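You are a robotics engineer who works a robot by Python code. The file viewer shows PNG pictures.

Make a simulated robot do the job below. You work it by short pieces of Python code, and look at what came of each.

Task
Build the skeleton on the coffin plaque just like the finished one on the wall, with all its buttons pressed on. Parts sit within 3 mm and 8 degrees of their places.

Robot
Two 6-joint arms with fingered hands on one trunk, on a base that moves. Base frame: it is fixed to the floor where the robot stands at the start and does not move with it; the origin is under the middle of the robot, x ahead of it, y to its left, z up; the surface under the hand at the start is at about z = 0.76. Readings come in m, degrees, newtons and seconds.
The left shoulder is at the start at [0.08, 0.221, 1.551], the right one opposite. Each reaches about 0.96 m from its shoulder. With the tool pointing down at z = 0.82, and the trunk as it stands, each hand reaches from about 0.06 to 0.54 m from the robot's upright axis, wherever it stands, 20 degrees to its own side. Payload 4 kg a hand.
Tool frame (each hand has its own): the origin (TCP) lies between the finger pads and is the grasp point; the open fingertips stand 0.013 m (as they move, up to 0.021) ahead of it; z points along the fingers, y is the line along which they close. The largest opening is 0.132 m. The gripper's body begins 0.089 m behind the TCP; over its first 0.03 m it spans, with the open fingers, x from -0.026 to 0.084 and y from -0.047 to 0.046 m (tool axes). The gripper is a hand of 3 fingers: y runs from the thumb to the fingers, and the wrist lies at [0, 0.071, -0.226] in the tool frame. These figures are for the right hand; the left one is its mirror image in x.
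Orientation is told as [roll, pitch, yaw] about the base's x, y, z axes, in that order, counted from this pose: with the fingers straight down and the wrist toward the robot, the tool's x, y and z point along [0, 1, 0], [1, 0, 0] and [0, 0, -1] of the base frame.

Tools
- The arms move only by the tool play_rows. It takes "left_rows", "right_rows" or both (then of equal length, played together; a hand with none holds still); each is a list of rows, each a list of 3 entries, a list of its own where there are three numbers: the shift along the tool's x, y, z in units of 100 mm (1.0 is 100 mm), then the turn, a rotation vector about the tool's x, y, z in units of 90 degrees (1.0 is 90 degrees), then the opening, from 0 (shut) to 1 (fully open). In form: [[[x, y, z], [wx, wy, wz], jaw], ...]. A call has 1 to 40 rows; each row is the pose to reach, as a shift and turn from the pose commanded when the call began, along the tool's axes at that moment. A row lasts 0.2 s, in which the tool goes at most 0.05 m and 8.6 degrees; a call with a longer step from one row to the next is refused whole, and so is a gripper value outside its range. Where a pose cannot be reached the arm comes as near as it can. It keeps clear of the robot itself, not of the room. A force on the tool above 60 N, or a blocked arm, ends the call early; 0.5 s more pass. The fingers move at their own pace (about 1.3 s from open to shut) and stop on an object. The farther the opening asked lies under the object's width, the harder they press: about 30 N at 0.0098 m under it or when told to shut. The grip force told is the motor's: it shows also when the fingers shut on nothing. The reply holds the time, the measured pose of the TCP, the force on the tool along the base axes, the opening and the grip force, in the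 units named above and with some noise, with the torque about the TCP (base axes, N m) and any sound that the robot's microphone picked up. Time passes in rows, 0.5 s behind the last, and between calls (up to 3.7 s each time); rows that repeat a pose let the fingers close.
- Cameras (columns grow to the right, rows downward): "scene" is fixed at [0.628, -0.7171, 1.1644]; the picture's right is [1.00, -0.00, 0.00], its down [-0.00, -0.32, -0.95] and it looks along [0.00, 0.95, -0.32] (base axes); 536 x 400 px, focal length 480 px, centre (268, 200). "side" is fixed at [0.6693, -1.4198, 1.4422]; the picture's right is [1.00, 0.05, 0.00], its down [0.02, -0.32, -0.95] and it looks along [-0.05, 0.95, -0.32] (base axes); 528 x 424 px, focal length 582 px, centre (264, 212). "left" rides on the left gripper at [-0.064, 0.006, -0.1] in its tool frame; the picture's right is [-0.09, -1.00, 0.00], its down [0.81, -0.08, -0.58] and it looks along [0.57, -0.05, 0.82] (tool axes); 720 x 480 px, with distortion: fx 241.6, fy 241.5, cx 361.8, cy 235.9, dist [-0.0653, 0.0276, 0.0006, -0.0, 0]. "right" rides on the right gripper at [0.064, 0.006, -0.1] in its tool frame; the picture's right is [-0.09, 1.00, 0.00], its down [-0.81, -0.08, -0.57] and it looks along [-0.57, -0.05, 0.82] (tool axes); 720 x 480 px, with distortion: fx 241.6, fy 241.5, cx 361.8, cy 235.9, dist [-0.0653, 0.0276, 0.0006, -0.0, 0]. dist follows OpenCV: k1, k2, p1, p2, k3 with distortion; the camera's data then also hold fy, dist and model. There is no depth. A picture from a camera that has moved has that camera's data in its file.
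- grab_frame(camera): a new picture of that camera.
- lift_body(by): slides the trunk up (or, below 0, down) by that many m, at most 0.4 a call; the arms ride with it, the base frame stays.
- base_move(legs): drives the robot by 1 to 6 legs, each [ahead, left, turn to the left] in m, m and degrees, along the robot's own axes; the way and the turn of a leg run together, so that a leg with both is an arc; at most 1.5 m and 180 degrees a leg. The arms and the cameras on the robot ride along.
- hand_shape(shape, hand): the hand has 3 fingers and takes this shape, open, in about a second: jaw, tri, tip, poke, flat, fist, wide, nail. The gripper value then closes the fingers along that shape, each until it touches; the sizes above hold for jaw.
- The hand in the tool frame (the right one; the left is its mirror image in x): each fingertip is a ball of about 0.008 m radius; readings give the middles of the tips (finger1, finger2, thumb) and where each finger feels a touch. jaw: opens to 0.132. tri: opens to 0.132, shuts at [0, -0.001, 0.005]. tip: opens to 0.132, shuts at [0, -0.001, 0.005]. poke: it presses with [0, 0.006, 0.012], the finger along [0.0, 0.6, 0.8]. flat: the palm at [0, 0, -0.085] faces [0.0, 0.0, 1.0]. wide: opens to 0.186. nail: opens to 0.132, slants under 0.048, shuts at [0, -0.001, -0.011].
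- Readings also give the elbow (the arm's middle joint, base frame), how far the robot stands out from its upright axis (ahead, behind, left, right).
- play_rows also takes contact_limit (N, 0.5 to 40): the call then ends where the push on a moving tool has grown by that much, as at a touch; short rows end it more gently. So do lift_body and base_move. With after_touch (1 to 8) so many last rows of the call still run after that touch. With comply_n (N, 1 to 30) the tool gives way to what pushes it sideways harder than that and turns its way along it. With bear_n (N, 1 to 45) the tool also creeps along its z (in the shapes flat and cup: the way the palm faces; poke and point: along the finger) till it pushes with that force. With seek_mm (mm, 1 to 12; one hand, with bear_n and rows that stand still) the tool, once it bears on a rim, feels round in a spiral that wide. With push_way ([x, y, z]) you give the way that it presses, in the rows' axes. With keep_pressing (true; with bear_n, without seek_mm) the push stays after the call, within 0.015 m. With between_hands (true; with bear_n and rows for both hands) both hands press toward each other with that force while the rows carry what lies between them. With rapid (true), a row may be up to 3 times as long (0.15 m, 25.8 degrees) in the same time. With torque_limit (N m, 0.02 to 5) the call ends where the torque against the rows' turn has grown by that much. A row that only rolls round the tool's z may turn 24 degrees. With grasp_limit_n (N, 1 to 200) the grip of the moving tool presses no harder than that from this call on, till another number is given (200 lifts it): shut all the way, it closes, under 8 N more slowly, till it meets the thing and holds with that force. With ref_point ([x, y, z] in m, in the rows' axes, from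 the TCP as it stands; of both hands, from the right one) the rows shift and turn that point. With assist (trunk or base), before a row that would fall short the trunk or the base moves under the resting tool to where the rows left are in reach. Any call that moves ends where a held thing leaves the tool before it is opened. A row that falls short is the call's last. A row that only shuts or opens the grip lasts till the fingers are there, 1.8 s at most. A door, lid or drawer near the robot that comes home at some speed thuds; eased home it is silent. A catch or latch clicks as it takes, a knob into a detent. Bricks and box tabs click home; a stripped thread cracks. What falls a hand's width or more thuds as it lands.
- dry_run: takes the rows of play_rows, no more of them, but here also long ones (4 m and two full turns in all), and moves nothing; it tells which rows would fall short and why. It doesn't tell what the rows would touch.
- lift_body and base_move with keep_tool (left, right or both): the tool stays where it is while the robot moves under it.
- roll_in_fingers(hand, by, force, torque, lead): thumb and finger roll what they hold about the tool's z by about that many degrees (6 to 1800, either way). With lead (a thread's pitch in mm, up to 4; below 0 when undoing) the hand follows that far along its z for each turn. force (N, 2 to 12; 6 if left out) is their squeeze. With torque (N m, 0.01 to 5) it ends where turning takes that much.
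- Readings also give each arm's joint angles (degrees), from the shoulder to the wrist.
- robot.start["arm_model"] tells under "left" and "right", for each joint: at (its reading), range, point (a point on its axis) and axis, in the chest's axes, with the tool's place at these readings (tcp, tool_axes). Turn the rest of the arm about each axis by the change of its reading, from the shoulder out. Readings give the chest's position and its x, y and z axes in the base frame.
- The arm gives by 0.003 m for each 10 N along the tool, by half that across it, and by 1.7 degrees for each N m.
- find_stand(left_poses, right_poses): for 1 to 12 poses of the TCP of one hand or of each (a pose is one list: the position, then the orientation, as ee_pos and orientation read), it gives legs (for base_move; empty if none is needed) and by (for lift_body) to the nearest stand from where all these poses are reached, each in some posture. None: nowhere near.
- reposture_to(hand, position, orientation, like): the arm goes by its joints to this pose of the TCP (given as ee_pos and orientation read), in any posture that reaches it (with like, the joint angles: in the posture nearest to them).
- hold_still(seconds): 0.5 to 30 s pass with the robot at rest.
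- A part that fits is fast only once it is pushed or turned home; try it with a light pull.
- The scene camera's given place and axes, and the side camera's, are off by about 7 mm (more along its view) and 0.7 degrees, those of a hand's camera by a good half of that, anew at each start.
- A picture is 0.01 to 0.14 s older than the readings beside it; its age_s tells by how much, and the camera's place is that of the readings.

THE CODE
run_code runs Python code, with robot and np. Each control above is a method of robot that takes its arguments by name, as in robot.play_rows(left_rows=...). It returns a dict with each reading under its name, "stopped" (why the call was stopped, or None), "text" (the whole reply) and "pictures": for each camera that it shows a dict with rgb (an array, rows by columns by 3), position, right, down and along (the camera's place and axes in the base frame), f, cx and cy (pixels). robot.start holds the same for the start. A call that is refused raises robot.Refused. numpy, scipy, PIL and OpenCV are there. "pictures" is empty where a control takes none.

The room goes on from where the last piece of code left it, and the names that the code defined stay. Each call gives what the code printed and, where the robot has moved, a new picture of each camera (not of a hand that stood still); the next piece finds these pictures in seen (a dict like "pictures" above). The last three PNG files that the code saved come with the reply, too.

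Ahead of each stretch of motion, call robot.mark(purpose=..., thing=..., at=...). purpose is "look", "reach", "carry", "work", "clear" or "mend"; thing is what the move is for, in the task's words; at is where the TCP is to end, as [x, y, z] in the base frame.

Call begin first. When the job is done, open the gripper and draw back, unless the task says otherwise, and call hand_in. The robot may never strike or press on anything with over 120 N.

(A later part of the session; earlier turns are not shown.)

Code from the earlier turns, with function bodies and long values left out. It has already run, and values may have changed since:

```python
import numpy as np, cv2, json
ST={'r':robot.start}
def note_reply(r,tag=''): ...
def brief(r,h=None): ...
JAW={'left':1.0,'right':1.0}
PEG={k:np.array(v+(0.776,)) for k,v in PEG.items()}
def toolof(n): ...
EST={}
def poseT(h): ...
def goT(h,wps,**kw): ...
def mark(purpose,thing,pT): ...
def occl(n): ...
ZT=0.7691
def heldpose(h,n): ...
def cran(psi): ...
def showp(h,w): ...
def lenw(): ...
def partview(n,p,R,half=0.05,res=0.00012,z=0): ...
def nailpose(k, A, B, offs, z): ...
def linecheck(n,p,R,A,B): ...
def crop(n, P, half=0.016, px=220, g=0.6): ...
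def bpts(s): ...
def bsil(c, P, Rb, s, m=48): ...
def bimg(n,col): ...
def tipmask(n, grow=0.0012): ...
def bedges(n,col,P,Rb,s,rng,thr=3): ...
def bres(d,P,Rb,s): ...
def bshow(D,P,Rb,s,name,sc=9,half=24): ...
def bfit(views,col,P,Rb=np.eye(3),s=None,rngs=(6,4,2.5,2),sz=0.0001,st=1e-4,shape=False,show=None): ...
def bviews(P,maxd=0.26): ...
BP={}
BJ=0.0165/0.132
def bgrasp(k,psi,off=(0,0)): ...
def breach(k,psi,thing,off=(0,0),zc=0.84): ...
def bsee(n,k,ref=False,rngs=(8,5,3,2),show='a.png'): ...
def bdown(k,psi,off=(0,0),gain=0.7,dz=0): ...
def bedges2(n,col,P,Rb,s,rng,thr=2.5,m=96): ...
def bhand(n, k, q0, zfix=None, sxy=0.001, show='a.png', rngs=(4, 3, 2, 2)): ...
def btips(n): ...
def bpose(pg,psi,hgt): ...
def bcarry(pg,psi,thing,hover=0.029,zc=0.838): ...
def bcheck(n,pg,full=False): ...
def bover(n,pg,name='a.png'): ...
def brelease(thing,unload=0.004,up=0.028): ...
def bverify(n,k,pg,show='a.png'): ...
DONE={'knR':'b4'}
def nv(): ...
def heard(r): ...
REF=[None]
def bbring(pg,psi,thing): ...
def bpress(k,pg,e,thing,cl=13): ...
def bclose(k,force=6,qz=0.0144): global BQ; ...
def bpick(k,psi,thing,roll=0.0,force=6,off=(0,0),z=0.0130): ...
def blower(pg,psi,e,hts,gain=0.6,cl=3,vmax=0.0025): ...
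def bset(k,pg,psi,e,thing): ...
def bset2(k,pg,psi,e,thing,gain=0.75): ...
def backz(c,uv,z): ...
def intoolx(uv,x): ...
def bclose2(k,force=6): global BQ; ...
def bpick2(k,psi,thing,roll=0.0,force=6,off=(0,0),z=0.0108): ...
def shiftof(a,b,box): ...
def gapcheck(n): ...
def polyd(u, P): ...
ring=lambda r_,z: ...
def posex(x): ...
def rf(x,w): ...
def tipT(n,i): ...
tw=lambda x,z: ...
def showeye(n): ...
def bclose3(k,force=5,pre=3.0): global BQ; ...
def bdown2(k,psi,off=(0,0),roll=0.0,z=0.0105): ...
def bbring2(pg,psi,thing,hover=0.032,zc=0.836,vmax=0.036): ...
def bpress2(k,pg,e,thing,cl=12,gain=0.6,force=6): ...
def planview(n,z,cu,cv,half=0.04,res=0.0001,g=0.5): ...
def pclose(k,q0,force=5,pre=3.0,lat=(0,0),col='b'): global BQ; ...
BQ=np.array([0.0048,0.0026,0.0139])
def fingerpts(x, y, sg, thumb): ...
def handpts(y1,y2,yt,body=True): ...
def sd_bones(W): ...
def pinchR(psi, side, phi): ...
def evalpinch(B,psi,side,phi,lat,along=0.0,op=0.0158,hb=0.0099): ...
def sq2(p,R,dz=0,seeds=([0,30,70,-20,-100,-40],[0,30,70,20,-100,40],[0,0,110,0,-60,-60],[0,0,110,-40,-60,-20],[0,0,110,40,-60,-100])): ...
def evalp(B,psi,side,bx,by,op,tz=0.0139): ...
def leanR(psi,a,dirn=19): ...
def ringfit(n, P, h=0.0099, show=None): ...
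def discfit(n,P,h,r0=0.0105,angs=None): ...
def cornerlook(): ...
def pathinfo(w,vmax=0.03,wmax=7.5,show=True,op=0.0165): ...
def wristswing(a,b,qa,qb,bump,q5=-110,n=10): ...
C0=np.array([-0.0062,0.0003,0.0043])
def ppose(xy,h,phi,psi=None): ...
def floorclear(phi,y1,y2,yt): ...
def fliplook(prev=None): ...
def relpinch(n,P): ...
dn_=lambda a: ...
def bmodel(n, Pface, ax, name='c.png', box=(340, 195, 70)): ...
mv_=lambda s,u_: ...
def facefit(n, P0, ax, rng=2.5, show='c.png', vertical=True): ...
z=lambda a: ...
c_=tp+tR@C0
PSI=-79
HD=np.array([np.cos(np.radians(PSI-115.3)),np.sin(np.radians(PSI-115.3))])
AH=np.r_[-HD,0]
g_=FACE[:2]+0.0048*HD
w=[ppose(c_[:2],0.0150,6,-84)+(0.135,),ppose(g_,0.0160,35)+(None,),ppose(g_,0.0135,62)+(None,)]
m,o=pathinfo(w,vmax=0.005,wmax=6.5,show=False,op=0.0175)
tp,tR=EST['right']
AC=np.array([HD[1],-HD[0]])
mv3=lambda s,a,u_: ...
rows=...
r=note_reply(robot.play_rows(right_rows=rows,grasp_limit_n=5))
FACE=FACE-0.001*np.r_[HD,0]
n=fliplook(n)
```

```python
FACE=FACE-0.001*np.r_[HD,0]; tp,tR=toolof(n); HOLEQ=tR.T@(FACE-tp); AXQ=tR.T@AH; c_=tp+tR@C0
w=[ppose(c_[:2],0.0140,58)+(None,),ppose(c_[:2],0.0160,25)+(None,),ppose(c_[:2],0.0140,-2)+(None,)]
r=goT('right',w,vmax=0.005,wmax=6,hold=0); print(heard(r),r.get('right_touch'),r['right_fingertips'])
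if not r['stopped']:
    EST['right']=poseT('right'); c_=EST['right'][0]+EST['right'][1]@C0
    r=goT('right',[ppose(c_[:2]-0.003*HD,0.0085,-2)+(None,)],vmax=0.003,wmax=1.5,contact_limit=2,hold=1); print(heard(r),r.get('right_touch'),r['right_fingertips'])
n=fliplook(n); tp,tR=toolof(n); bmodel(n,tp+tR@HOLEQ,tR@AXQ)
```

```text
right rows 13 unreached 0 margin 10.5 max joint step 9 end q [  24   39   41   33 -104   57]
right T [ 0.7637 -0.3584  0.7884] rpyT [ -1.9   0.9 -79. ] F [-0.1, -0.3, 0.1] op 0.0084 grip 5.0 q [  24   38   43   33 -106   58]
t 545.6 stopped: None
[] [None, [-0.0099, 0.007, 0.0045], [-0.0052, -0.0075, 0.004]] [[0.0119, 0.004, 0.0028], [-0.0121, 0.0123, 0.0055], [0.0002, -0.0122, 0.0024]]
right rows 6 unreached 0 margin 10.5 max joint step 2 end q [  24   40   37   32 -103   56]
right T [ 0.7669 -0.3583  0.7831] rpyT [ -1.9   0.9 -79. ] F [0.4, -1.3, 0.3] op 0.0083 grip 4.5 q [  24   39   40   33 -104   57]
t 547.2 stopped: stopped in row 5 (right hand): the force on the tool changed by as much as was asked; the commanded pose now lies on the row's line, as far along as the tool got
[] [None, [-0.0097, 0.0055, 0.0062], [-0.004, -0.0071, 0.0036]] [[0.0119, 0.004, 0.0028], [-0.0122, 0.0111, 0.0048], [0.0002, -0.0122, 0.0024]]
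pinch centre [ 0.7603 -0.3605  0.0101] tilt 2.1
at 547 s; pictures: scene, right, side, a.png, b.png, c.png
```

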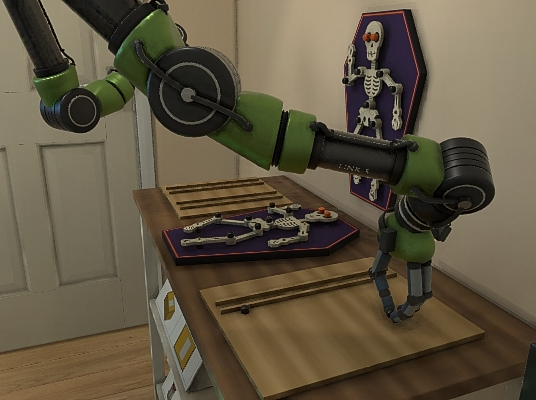

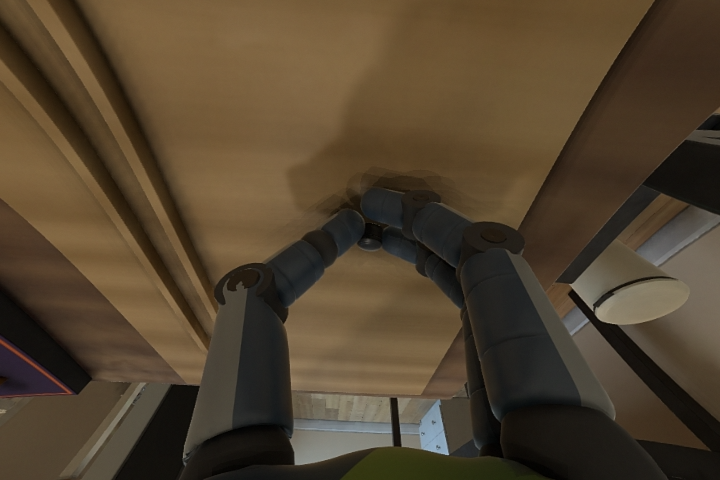

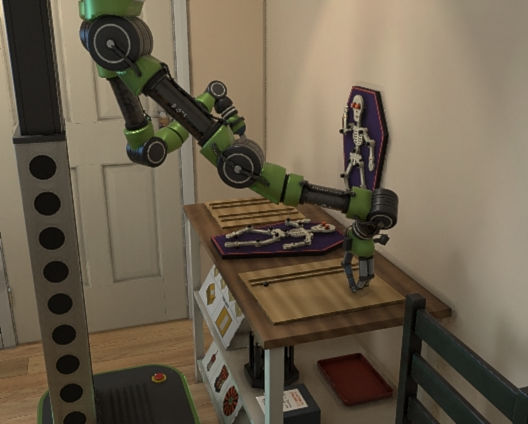

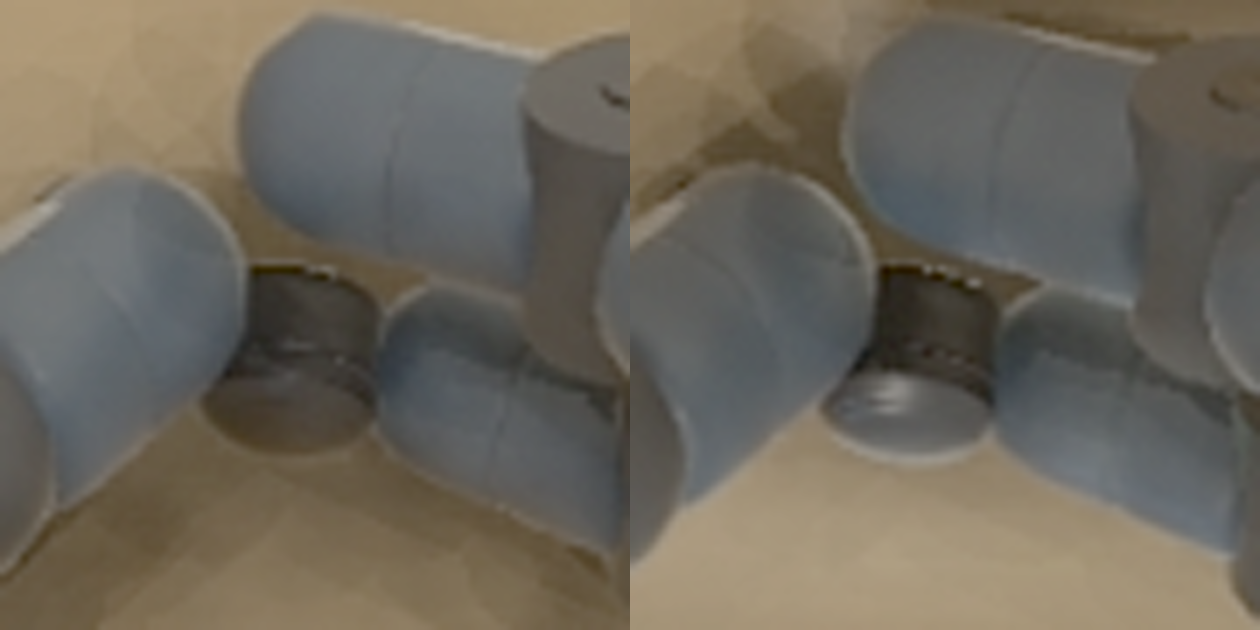

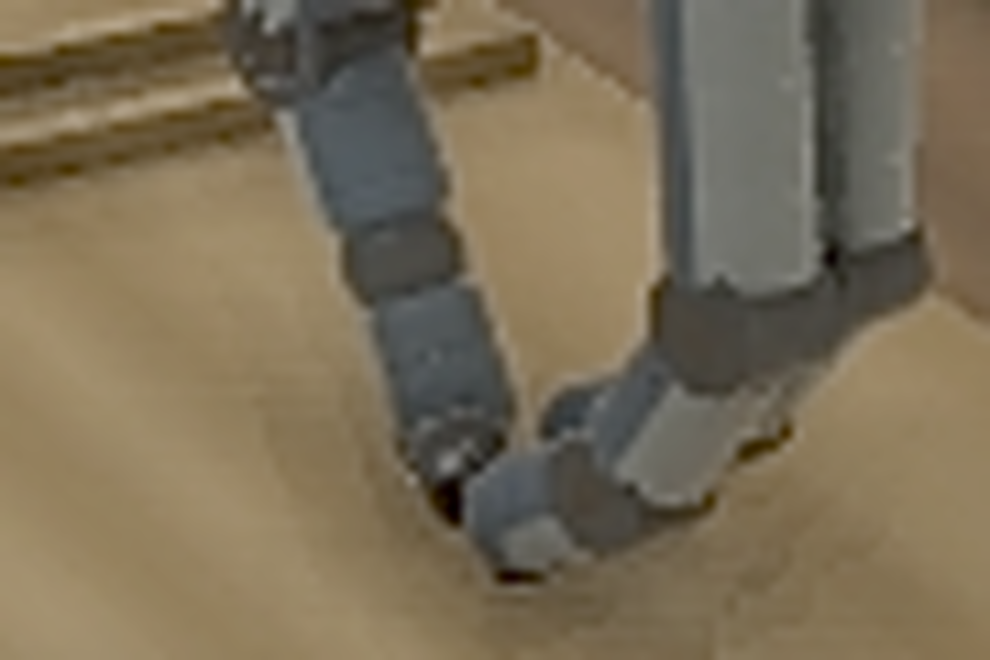

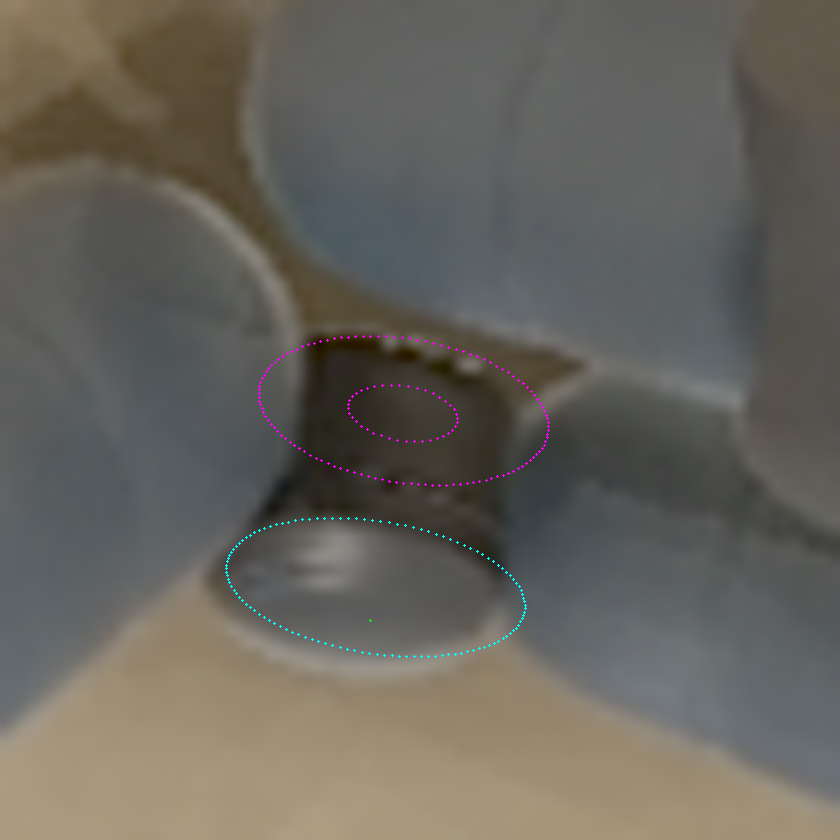

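```python
rows=[[z(0),[0,0,0],0.125],[z(0.0003),[0,0,0],0.125],[z(0.0006),[0,0,0],0.125],[z(0.0006),[0,0,0],0.125],[z(0.0006),[0,0,0],0.125]]
r=note_reply(robot.play_rows(right_rows=rows)); JAW['right']=0.125; brief(r,'right'); print(heard(r),r.get('right_touch'),r.get('right_mean force'),r['right_fingertips'])
n=fliplook(n); tp,tR=toolof(n); c_=tp+tR@C0
f=bfit([n],'b',np.r_[c_[:2]+0.0015*HD,ZT],rngs=(7,5,3,2),show='c.png'); relpinch(n,f[0]); print(f[3],np.round(tR.T@(f[0]-tp)*1e3,1))
```

```text
right T [ 0.7643 -0.3613  0.7835] rpyT [ -1.9   0.9 -79. ] F [0.2, 0.5, 0.8] op 0.0155 grip 0.1 q [  24   39   41   33 -104   57]
t 549.1 stopped: None
[] [[0.0162, 0.0125, 0.0145], None, None] [0.46, -0.09, 0.41] [[0.0117, 0.0149, 0.0048], [-0.0115, 0.0167, 0.0045], [0.0002, -0.0166, 0.0033]]
pinch centre [ 0.7577 -0.363   0.0103] tilt 1.9
button [ 0.76   -0.3629  0.7691] toward the hand -2.2, across 0.7
{'n': [48], 'med': 0.24, 'sd': [0.12, 0.1, 0.1]} [-3.6  0.8 14.5]
at 549 s; pictures: scene, right, side, a.png, b.png, c.png
```

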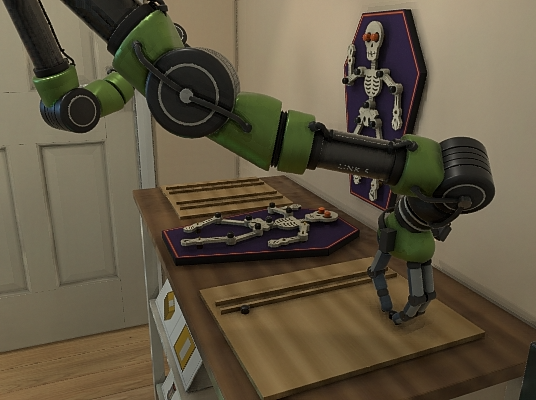

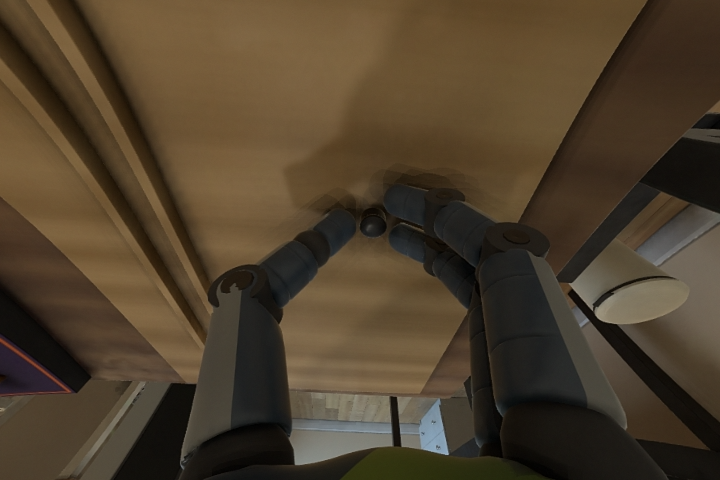

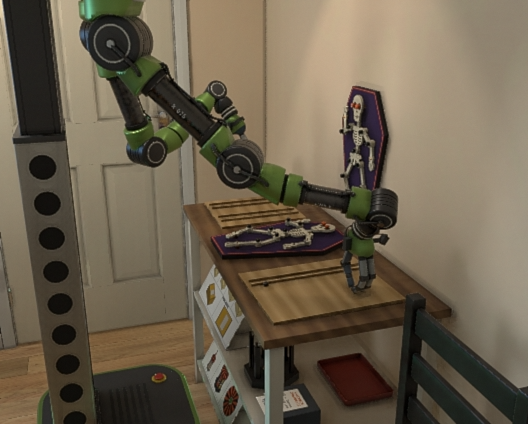

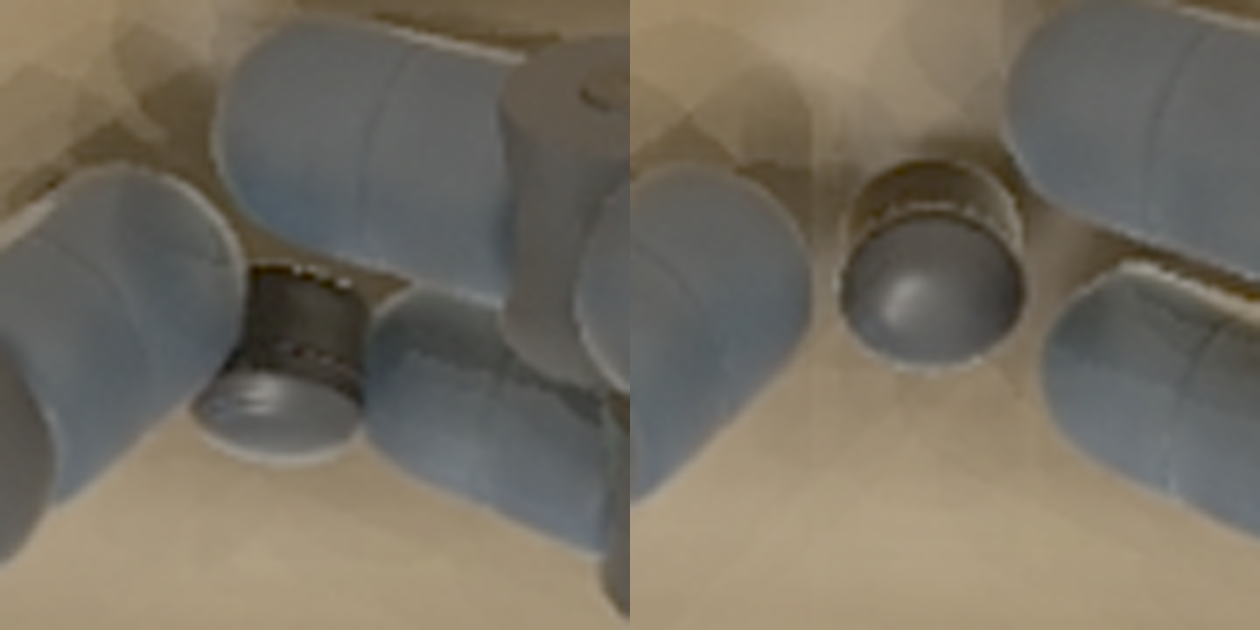

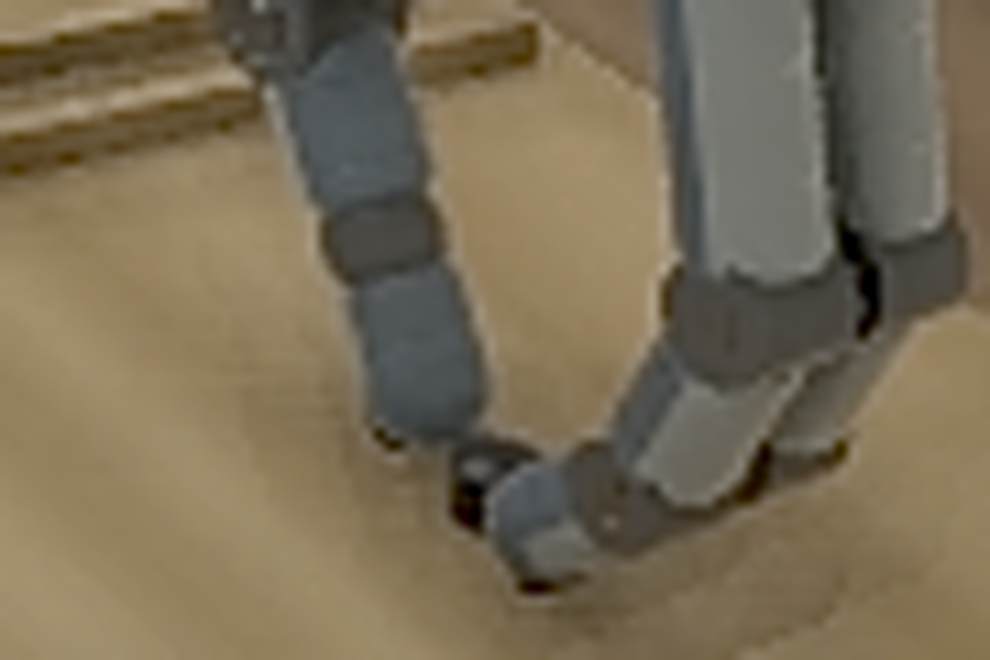

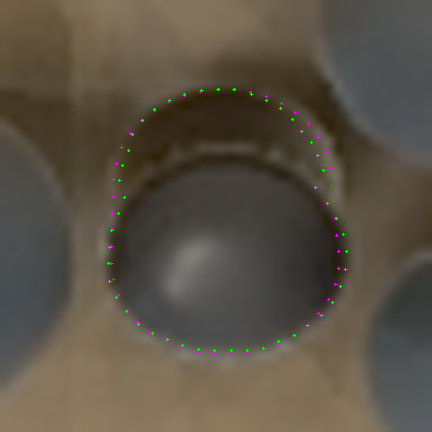

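```python
import inspect
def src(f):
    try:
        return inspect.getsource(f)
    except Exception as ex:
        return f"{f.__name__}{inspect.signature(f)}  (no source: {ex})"
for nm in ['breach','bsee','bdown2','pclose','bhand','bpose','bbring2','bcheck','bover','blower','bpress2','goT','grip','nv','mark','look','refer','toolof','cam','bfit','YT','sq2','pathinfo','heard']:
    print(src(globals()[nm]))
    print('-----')
print(EST, JAW, BQ, BP, PEG, DONE)
```

```text
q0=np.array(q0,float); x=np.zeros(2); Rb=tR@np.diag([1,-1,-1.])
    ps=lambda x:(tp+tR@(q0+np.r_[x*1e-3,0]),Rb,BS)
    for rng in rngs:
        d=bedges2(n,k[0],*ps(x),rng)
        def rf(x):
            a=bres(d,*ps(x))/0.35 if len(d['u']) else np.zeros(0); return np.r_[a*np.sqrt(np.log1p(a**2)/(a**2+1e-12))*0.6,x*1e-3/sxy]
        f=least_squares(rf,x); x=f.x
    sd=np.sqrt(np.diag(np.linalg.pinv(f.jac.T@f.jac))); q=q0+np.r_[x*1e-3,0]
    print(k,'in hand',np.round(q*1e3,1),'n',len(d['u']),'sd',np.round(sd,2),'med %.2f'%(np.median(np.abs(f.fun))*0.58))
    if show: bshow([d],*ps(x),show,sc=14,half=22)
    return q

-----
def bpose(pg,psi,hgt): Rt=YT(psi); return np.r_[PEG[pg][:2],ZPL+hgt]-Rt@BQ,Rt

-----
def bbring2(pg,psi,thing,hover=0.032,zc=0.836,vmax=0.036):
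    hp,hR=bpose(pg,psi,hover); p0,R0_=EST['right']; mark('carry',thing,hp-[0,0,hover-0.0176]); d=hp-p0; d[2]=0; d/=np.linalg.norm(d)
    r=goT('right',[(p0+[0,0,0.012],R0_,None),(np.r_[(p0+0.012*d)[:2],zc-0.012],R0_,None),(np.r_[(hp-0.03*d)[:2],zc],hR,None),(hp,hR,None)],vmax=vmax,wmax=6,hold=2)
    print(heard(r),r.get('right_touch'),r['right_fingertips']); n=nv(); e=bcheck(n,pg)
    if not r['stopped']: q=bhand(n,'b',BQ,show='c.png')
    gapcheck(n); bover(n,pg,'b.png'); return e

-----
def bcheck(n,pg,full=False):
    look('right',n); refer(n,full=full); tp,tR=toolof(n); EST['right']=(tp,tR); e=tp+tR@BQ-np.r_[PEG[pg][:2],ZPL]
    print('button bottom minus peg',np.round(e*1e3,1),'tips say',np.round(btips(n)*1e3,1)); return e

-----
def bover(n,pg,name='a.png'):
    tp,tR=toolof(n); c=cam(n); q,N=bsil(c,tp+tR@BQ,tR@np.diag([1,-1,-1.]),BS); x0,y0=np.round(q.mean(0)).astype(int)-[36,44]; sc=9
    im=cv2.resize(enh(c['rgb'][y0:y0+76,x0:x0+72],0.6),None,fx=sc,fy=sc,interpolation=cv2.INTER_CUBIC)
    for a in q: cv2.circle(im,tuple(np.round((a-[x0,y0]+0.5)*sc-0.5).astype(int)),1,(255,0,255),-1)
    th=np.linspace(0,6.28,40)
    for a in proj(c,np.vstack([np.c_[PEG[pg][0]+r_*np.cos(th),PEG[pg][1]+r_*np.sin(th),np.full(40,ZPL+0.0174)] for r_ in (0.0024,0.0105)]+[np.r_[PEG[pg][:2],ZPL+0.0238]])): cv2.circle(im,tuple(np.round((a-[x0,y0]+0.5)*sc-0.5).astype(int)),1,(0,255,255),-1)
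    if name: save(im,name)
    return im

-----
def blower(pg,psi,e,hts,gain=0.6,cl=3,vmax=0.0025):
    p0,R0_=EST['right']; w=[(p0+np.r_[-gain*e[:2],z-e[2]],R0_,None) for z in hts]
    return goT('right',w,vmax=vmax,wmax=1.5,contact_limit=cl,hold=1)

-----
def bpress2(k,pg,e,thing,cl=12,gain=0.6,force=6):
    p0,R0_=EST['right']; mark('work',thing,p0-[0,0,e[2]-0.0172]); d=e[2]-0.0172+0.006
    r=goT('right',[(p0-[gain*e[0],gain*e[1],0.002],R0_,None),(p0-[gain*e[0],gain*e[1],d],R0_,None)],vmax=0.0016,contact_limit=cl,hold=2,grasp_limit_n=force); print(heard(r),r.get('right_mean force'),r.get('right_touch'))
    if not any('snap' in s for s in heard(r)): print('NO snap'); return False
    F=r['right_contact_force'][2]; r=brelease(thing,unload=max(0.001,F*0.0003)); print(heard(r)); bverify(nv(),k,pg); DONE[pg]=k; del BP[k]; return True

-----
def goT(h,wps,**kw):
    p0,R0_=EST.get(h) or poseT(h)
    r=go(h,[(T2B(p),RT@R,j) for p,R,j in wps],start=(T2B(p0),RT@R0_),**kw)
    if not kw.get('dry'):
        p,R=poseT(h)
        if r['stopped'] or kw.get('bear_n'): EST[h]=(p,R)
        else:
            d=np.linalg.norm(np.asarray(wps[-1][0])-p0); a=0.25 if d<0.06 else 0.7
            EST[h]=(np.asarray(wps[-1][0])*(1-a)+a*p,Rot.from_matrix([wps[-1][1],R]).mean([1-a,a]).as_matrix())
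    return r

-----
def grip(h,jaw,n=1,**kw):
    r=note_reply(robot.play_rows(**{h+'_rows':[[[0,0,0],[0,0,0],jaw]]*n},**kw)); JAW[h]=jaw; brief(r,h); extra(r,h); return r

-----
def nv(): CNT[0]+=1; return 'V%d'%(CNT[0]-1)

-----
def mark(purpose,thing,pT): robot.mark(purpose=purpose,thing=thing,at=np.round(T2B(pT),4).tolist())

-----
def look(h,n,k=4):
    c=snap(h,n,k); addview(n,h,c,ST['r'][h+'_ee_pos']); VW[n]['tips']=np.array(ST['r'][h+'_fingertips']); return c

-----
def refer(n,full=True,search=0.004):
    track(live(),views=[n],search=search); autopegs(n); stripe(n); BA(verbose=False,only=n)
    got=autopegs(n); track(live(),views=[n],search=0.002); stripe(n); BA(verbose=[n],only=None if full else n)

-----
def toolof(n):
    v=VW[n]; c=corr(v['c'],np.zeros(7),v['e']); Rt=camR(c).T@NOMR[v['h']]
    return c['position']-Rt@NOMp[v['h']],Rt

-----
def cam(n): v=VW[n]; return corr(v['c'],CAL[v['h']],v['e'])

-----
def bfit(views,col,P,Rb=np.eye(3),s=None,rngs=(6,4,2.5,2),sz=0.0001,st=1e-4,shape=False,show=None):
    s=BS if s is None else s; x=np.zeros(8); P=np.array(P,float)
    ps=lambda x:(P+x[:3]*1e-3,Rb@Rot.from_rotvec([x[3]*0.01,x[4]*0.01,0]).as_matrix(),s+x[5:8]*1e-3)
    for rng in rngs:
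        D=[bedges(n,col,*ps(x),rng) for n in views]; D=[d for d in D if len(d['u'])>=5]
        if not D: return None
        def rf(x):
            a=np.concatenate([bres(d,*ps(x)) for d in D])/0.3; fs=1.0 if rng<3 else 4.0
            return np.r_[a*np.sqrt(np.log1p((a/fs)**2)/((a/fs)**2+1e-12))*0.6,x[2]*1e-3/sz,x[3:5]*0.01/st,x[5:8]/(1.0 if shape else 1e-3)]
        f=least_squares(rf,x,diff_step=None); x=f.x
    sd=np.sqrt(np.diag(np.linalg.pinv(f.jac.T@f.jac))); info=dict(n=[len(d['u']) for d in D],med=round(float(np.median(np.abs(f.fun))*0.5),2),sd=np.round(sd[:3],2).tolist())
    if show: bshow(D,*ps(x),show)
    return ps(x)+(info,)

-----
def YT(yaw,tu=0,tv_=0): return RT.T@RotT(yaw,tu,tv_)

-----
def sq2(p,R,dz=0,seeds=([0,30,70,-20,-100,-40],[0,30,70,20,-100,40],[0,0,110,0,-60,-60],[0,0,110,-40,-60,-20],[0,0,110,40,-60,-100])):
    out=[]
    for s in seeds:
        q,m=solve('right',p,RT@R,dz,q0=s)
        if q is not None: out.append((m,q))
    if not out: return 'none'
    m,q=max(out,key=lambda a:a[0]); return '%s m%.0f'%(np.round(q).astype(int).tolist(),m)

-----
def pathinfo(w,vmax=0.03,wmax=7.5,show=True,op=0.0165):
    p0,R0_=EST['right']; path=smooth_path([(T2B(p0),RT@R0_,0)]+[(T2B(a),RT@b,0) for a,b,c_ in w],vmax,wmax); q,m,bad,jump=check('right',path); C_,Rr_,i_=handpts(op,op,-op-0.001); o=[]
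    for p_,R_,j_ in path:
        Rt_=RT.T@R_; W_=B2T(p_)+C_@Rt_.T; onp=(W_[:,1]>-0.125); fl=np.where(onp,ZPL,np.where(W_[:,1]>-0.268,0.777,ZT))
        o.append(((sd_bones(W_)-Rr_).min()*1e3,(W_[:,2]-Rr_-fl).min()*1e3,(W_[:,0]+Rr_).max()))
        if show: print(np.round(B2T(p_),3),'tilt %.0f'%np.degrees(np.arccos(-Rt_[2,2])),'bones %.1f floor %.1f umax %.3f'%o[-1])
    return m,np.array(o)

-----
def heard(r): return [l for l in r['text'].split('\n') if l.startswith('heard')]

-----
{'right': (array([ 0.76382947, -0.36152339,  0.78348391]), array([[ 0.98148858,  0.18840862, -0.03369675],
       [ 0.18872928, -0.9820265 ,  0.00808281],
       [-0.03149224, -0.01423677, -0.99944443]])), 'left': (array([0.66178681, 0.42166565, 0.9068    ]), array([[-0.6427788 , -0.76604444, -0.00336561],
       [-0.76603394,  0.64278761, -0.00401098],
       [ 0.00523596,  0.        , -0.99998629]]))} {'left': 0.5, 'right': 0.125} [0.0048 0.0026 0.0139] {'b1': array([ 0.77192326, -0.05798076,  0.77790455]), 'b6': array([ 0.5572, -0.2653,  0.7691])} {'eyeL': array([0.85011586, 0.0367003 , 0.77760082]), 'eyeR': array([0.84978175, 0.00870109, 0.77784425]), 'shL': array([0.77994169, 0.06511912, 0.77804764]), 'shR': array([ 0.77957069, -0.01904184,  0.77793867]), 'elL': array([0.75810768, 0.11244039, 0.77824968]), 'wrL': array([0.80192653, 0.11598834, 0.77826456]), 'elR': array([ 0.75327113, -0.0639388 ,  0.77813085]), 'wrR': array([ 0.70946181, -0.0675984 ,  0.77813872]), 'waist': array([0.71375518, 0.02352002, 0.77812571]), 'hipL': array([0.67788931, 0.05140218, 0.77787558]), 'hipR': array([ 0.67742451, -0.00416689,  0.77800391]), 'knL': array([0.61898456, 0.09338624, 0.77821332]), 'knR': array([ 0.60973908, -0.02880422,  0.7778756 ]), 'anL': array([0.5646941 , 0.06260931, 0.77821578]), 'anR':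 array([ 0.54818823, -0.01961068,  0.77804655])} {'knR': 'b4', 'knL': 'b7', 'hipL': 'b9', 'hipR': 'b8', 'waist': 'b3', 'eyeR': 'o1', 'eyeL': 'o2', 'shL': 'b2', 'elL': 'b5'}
at 549 s; pictures: none, as the robot has not moved
```

```python
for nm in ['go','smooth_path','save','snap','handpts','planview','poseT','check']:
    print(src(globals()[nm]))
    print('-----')
from PIL import Image
for c_ in ['scene','right']:
    r=robot.grab_frame(camera=c_)
    im=r['pictures'][c_]['rgb']
    Image.fromarray(cv2.resize(im,None,fx=2,fy=2,interpolation=cv2.INTER_CUBIC)).save(c_+'_now.png')
```

```text
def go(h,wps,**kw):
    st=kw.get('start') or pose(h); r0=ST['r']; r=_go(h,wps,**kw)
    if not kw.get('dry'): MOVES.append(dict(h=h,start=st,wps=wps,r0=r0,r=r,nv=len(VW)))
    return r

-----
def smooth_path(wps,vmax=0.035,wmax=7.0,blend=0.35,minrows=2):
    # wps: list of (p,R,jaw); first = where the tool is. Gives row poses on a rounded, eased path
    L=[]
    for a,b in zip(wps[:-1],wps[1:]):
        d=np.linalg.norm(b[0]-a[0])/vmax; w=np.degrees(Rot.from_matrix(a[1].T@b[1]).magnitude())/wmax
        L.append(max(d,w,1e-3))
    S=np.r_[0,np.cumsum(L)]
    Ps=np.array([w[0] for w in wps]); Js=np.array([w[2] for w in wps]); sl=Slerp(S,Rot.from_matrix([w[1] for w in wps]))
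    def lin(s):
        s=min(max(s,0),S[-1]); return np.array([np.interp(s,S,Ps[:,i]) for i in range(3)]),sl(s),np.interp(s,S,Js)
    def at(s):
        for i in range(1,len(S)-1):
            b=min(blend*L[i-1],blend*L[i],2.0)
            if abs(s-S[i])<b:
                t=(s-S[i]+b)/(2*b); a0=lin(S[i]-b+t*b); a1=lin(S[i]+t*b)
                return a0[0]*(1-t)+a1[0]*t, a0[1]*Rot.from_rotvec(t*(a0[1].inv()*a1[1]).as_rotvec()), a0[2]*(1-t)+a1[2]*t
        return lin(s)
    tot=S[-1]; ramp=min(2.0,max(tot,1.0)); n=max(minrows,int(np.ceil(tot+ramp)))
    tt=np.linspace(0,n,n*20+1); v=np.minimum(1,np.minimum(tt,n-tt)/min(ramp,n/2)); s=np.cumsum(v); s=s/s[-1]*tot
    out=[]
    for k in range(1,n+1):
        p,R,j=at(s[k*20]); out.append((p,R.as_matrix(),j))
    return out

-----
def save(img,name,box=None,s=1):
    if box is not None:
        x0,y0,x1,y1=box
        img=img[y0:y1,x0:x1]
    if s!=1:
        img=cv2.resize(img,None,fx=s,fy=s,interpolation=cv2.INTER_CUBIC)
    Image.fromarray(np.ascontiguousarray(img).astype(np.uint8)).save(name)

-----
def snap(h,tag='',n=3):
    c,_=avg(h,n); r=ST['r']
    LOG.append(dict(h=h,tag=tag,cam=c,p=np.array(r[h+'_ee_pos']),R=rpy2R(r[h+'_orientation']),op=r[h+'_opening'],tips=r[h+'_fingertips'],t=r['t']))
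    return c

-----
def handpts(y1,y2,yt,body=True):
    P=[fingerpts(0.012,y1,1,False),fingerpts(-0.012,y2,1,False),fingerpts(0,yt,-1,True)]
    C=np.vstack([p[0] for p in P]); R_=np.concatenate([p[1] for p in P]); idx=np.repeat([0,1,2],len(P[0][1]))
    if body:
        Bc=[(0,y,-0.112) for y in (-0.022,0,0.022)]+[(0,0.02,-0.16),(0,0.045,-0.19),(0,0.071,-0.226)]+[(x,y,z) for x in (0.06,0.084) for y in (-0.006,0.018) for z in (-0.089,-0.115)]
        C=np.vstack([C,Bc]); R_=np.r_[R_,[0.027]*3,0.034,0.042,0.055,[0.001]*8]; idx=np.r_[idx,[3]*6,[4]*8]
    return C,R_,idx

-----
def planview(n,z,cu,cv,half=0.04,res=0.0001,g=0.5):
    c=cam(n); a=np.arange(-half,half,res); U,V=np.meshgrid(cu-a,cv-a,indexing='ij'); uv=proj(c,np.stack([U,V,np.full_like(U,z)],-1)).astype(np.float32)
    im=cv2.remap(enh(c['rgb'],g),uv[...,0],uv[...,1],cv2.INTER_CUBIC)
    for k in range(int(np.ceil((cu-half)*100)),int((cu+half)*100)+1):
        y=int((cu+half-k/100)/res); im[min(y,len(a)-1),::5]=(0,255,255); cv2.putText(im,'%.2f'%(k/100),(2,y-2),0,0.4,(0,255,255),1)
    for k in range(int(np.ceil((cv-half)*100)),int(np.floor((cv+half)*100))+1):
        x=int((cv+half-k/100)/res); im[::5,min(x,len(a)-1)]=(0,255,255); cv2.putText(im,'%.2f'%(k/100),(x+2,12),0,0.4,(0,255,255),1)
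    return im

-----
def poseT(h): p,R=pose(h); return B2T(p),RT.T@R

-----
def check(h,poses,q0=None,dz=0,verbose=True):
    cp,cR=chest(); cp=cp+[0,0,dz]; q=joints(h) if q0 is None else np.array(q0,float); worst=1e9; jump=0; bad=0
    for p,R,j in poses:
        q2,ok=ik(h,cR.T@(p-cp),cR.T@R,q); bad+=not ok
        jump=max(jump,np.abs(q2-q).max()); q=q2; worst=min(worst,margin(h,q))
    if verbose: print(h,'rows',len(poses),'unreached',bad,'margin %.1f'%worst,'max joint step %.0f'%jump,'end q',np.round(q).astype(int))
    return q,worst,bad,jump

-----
at 549 s; pictures: scene_now.png, right_now.png
```

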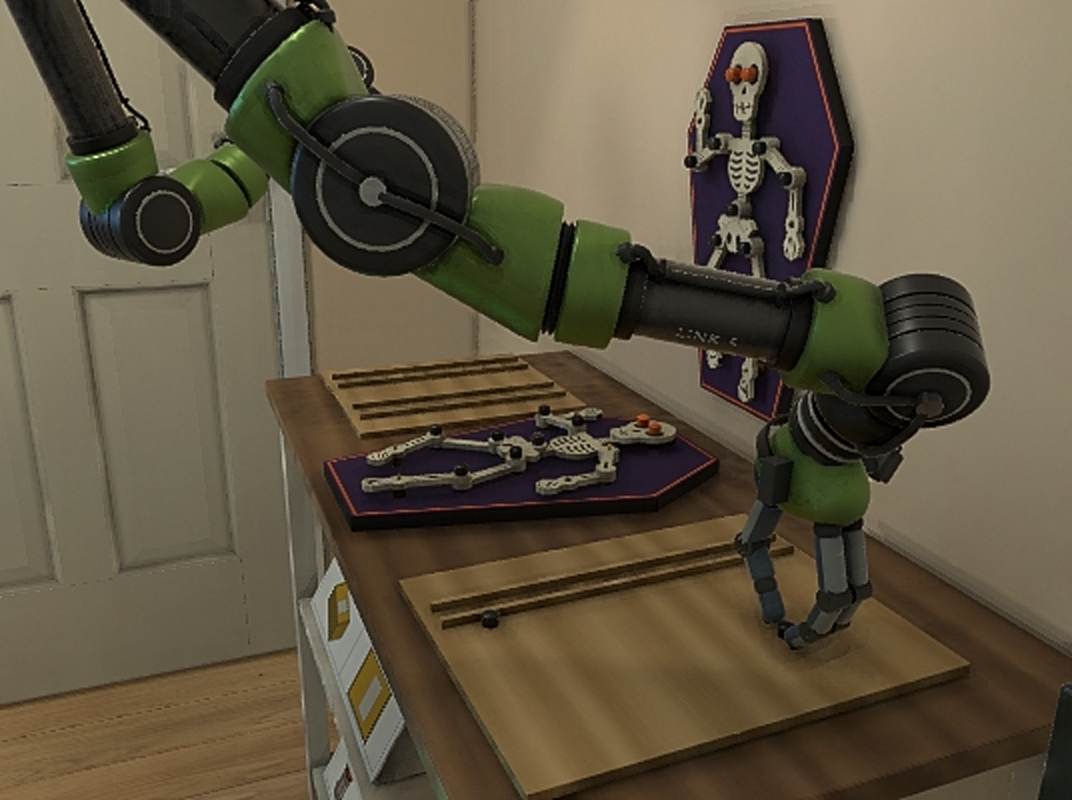

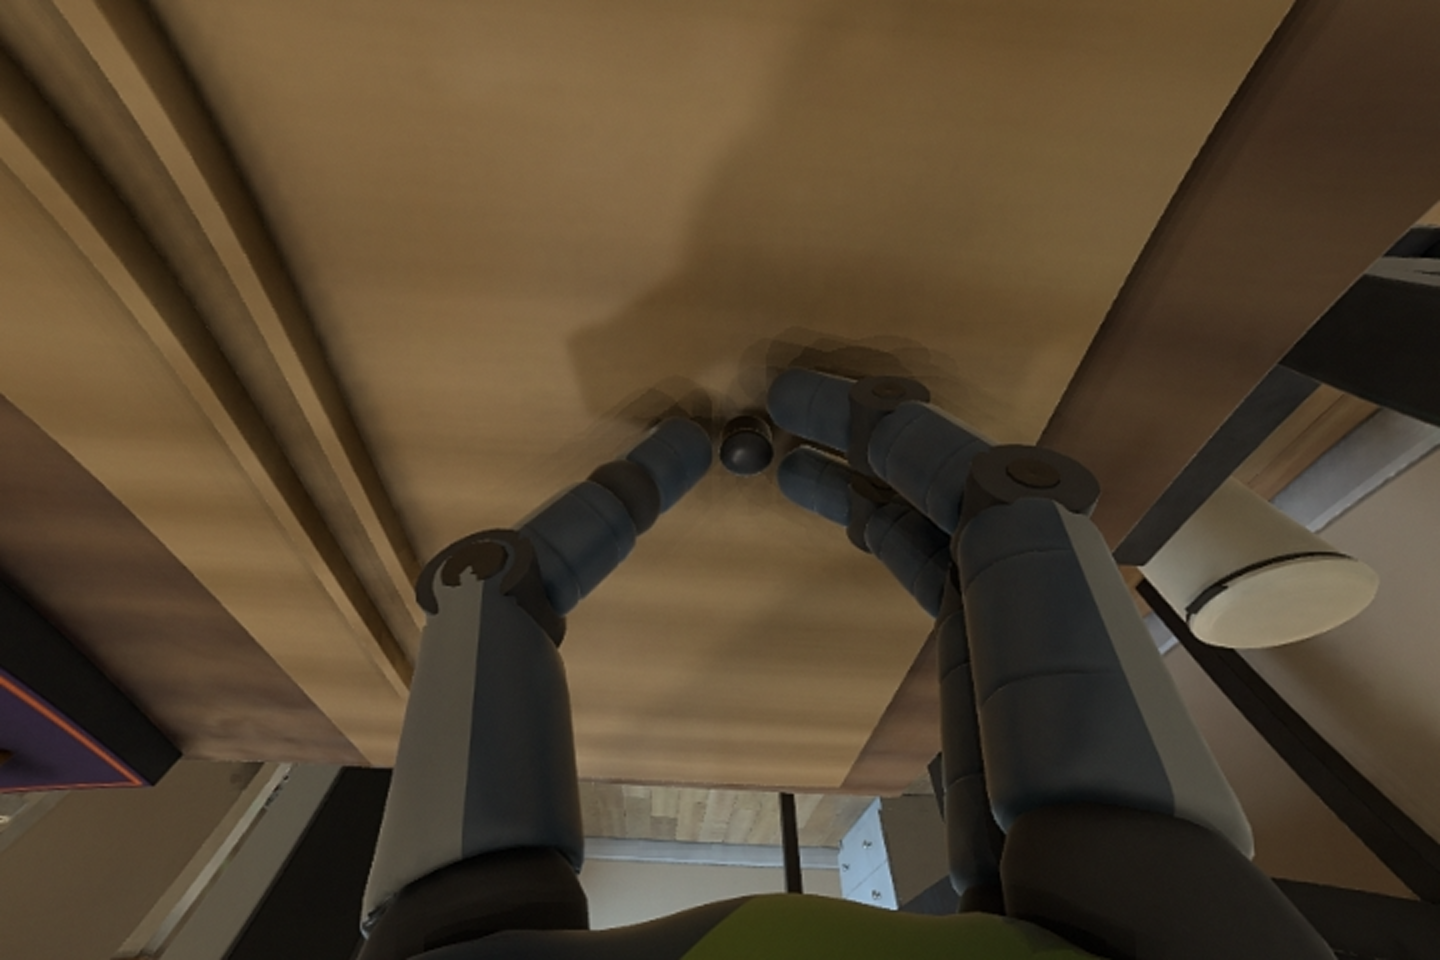

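```python
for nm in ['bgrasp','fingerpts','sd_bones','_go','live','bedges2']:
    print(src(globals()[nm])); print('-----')
print(BJ, ST['r']['right_fingertips'], ST['r']['right_opening'], ST['r']['right_contact_force'])
BP['b1']=np.array([0.760,-0.3629,ZT])
n=nv(); q=bsee(n,'b1',rngs=(5,3,2),show='a.png')
print(EST['right'], poseT('right'))
```

```text
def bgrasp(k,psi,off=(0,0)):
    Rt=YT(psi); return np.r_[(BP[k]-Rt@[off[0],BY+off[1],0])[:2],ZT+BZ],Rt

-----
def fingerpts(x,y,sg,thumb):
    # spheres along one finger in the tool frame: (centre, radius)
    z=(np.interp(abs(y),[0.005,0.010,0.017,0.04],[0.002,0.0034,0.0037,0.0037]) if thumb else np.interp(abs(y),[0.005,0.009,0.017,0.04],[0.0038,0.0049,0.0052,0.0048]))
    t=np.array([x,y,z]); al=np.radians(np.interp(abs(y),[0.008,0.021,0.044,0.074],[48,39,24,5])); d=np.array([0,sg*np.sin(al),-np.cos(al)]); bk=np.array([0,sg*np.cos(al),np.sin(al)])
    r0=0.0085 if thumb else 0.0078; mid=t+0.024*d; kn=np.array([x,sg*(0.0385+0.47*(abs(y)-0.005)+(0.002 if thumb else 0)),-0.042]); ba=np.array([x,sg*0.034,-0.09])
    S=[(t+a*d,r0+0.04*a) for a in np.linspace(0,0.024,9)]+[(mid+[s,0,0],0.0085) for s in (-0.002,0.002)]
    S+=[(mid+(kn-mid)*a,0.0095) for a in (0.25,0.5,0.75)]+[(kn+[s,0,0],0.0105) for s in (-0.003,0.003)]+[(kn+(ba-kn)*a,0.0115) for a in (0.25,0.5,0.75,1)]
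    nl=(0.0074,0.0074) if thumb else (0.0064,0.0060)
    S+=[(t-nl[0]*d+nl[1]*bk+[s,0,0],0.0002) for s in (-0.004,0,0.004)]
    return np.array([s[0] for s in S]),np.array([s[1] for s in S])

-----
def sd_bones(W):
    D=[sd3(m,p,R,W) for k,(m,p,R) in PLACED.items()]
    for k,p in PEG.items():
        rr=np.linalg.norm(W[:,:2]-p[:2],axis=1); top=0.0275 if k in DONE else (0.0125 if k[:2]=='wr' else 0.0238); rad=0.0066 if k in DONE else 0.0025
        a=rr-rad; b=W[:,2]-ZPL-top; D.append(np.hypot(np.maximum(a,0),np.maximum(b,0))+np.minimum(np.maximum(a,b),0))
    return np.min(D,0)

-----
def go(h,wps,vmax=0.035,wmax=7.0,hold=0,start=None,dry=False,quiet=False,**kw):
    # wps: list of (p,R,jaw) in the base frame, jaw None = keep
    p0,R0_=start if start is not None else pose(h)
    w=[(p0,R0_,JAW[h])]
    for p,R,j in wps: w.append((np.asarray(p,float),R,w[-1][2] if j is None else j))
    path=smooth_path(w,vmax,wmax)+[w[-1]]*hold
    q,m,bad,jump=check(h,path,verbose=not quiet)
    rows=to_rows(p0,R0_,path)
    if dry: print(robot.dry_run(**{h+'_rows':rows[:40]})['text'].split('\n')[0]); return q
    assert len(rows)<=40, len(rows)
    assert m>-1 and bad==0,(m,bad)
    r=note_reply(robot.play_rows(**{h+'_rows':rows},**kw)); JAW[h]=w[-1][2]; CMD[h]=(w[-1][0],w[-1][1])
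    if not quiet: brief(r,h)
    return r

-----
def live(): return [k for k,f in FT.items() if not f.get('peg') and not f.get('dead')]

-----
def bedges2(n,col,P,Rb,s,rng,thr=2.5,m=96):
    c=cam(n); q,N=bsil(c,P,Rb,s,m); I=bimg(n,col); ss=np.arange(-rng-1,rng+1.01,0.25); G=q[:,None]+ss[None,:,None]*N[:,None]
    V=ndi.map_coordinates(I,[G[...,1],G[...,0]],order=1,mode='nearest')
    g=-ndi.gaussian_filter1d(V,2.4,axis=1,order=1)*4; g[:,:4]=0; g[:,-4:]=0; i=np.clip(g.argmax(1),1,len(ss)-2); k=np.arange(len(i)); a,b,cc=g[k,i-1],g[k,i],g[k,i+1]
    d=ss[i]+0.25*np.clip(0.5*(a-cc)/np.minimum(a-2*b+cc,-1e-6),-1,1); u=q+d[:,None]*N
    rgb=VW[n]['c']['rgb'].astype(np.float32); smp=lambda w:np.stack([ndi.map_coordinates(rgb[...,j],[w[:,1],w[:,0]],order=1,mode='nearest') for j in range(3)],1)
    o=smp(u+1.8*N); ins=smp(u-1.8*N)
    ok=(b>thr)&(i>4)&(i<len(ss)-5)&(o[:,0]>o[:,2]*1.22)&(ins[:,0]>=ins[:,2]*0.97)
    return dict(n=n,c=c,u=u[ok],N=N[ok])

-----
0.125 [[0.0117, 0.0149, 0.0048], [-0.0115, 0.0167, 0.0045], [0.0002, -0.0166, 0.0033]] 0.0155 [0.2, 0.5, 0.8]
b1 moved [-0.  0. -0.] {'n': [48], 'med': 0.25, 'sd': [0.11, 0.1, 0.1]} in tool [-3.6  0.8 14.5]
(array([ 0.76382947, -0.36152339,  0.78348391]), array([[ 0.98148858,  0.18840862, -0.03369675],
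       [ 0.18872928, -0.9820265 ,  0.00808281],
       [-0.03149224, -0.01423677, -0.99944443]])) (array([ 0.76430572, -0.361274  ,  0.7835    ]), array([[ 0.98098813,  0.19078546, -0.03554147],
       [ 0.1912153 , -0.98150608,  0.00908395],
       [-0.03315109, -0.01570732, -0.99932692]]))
at 549 s; pictures: a.png
```

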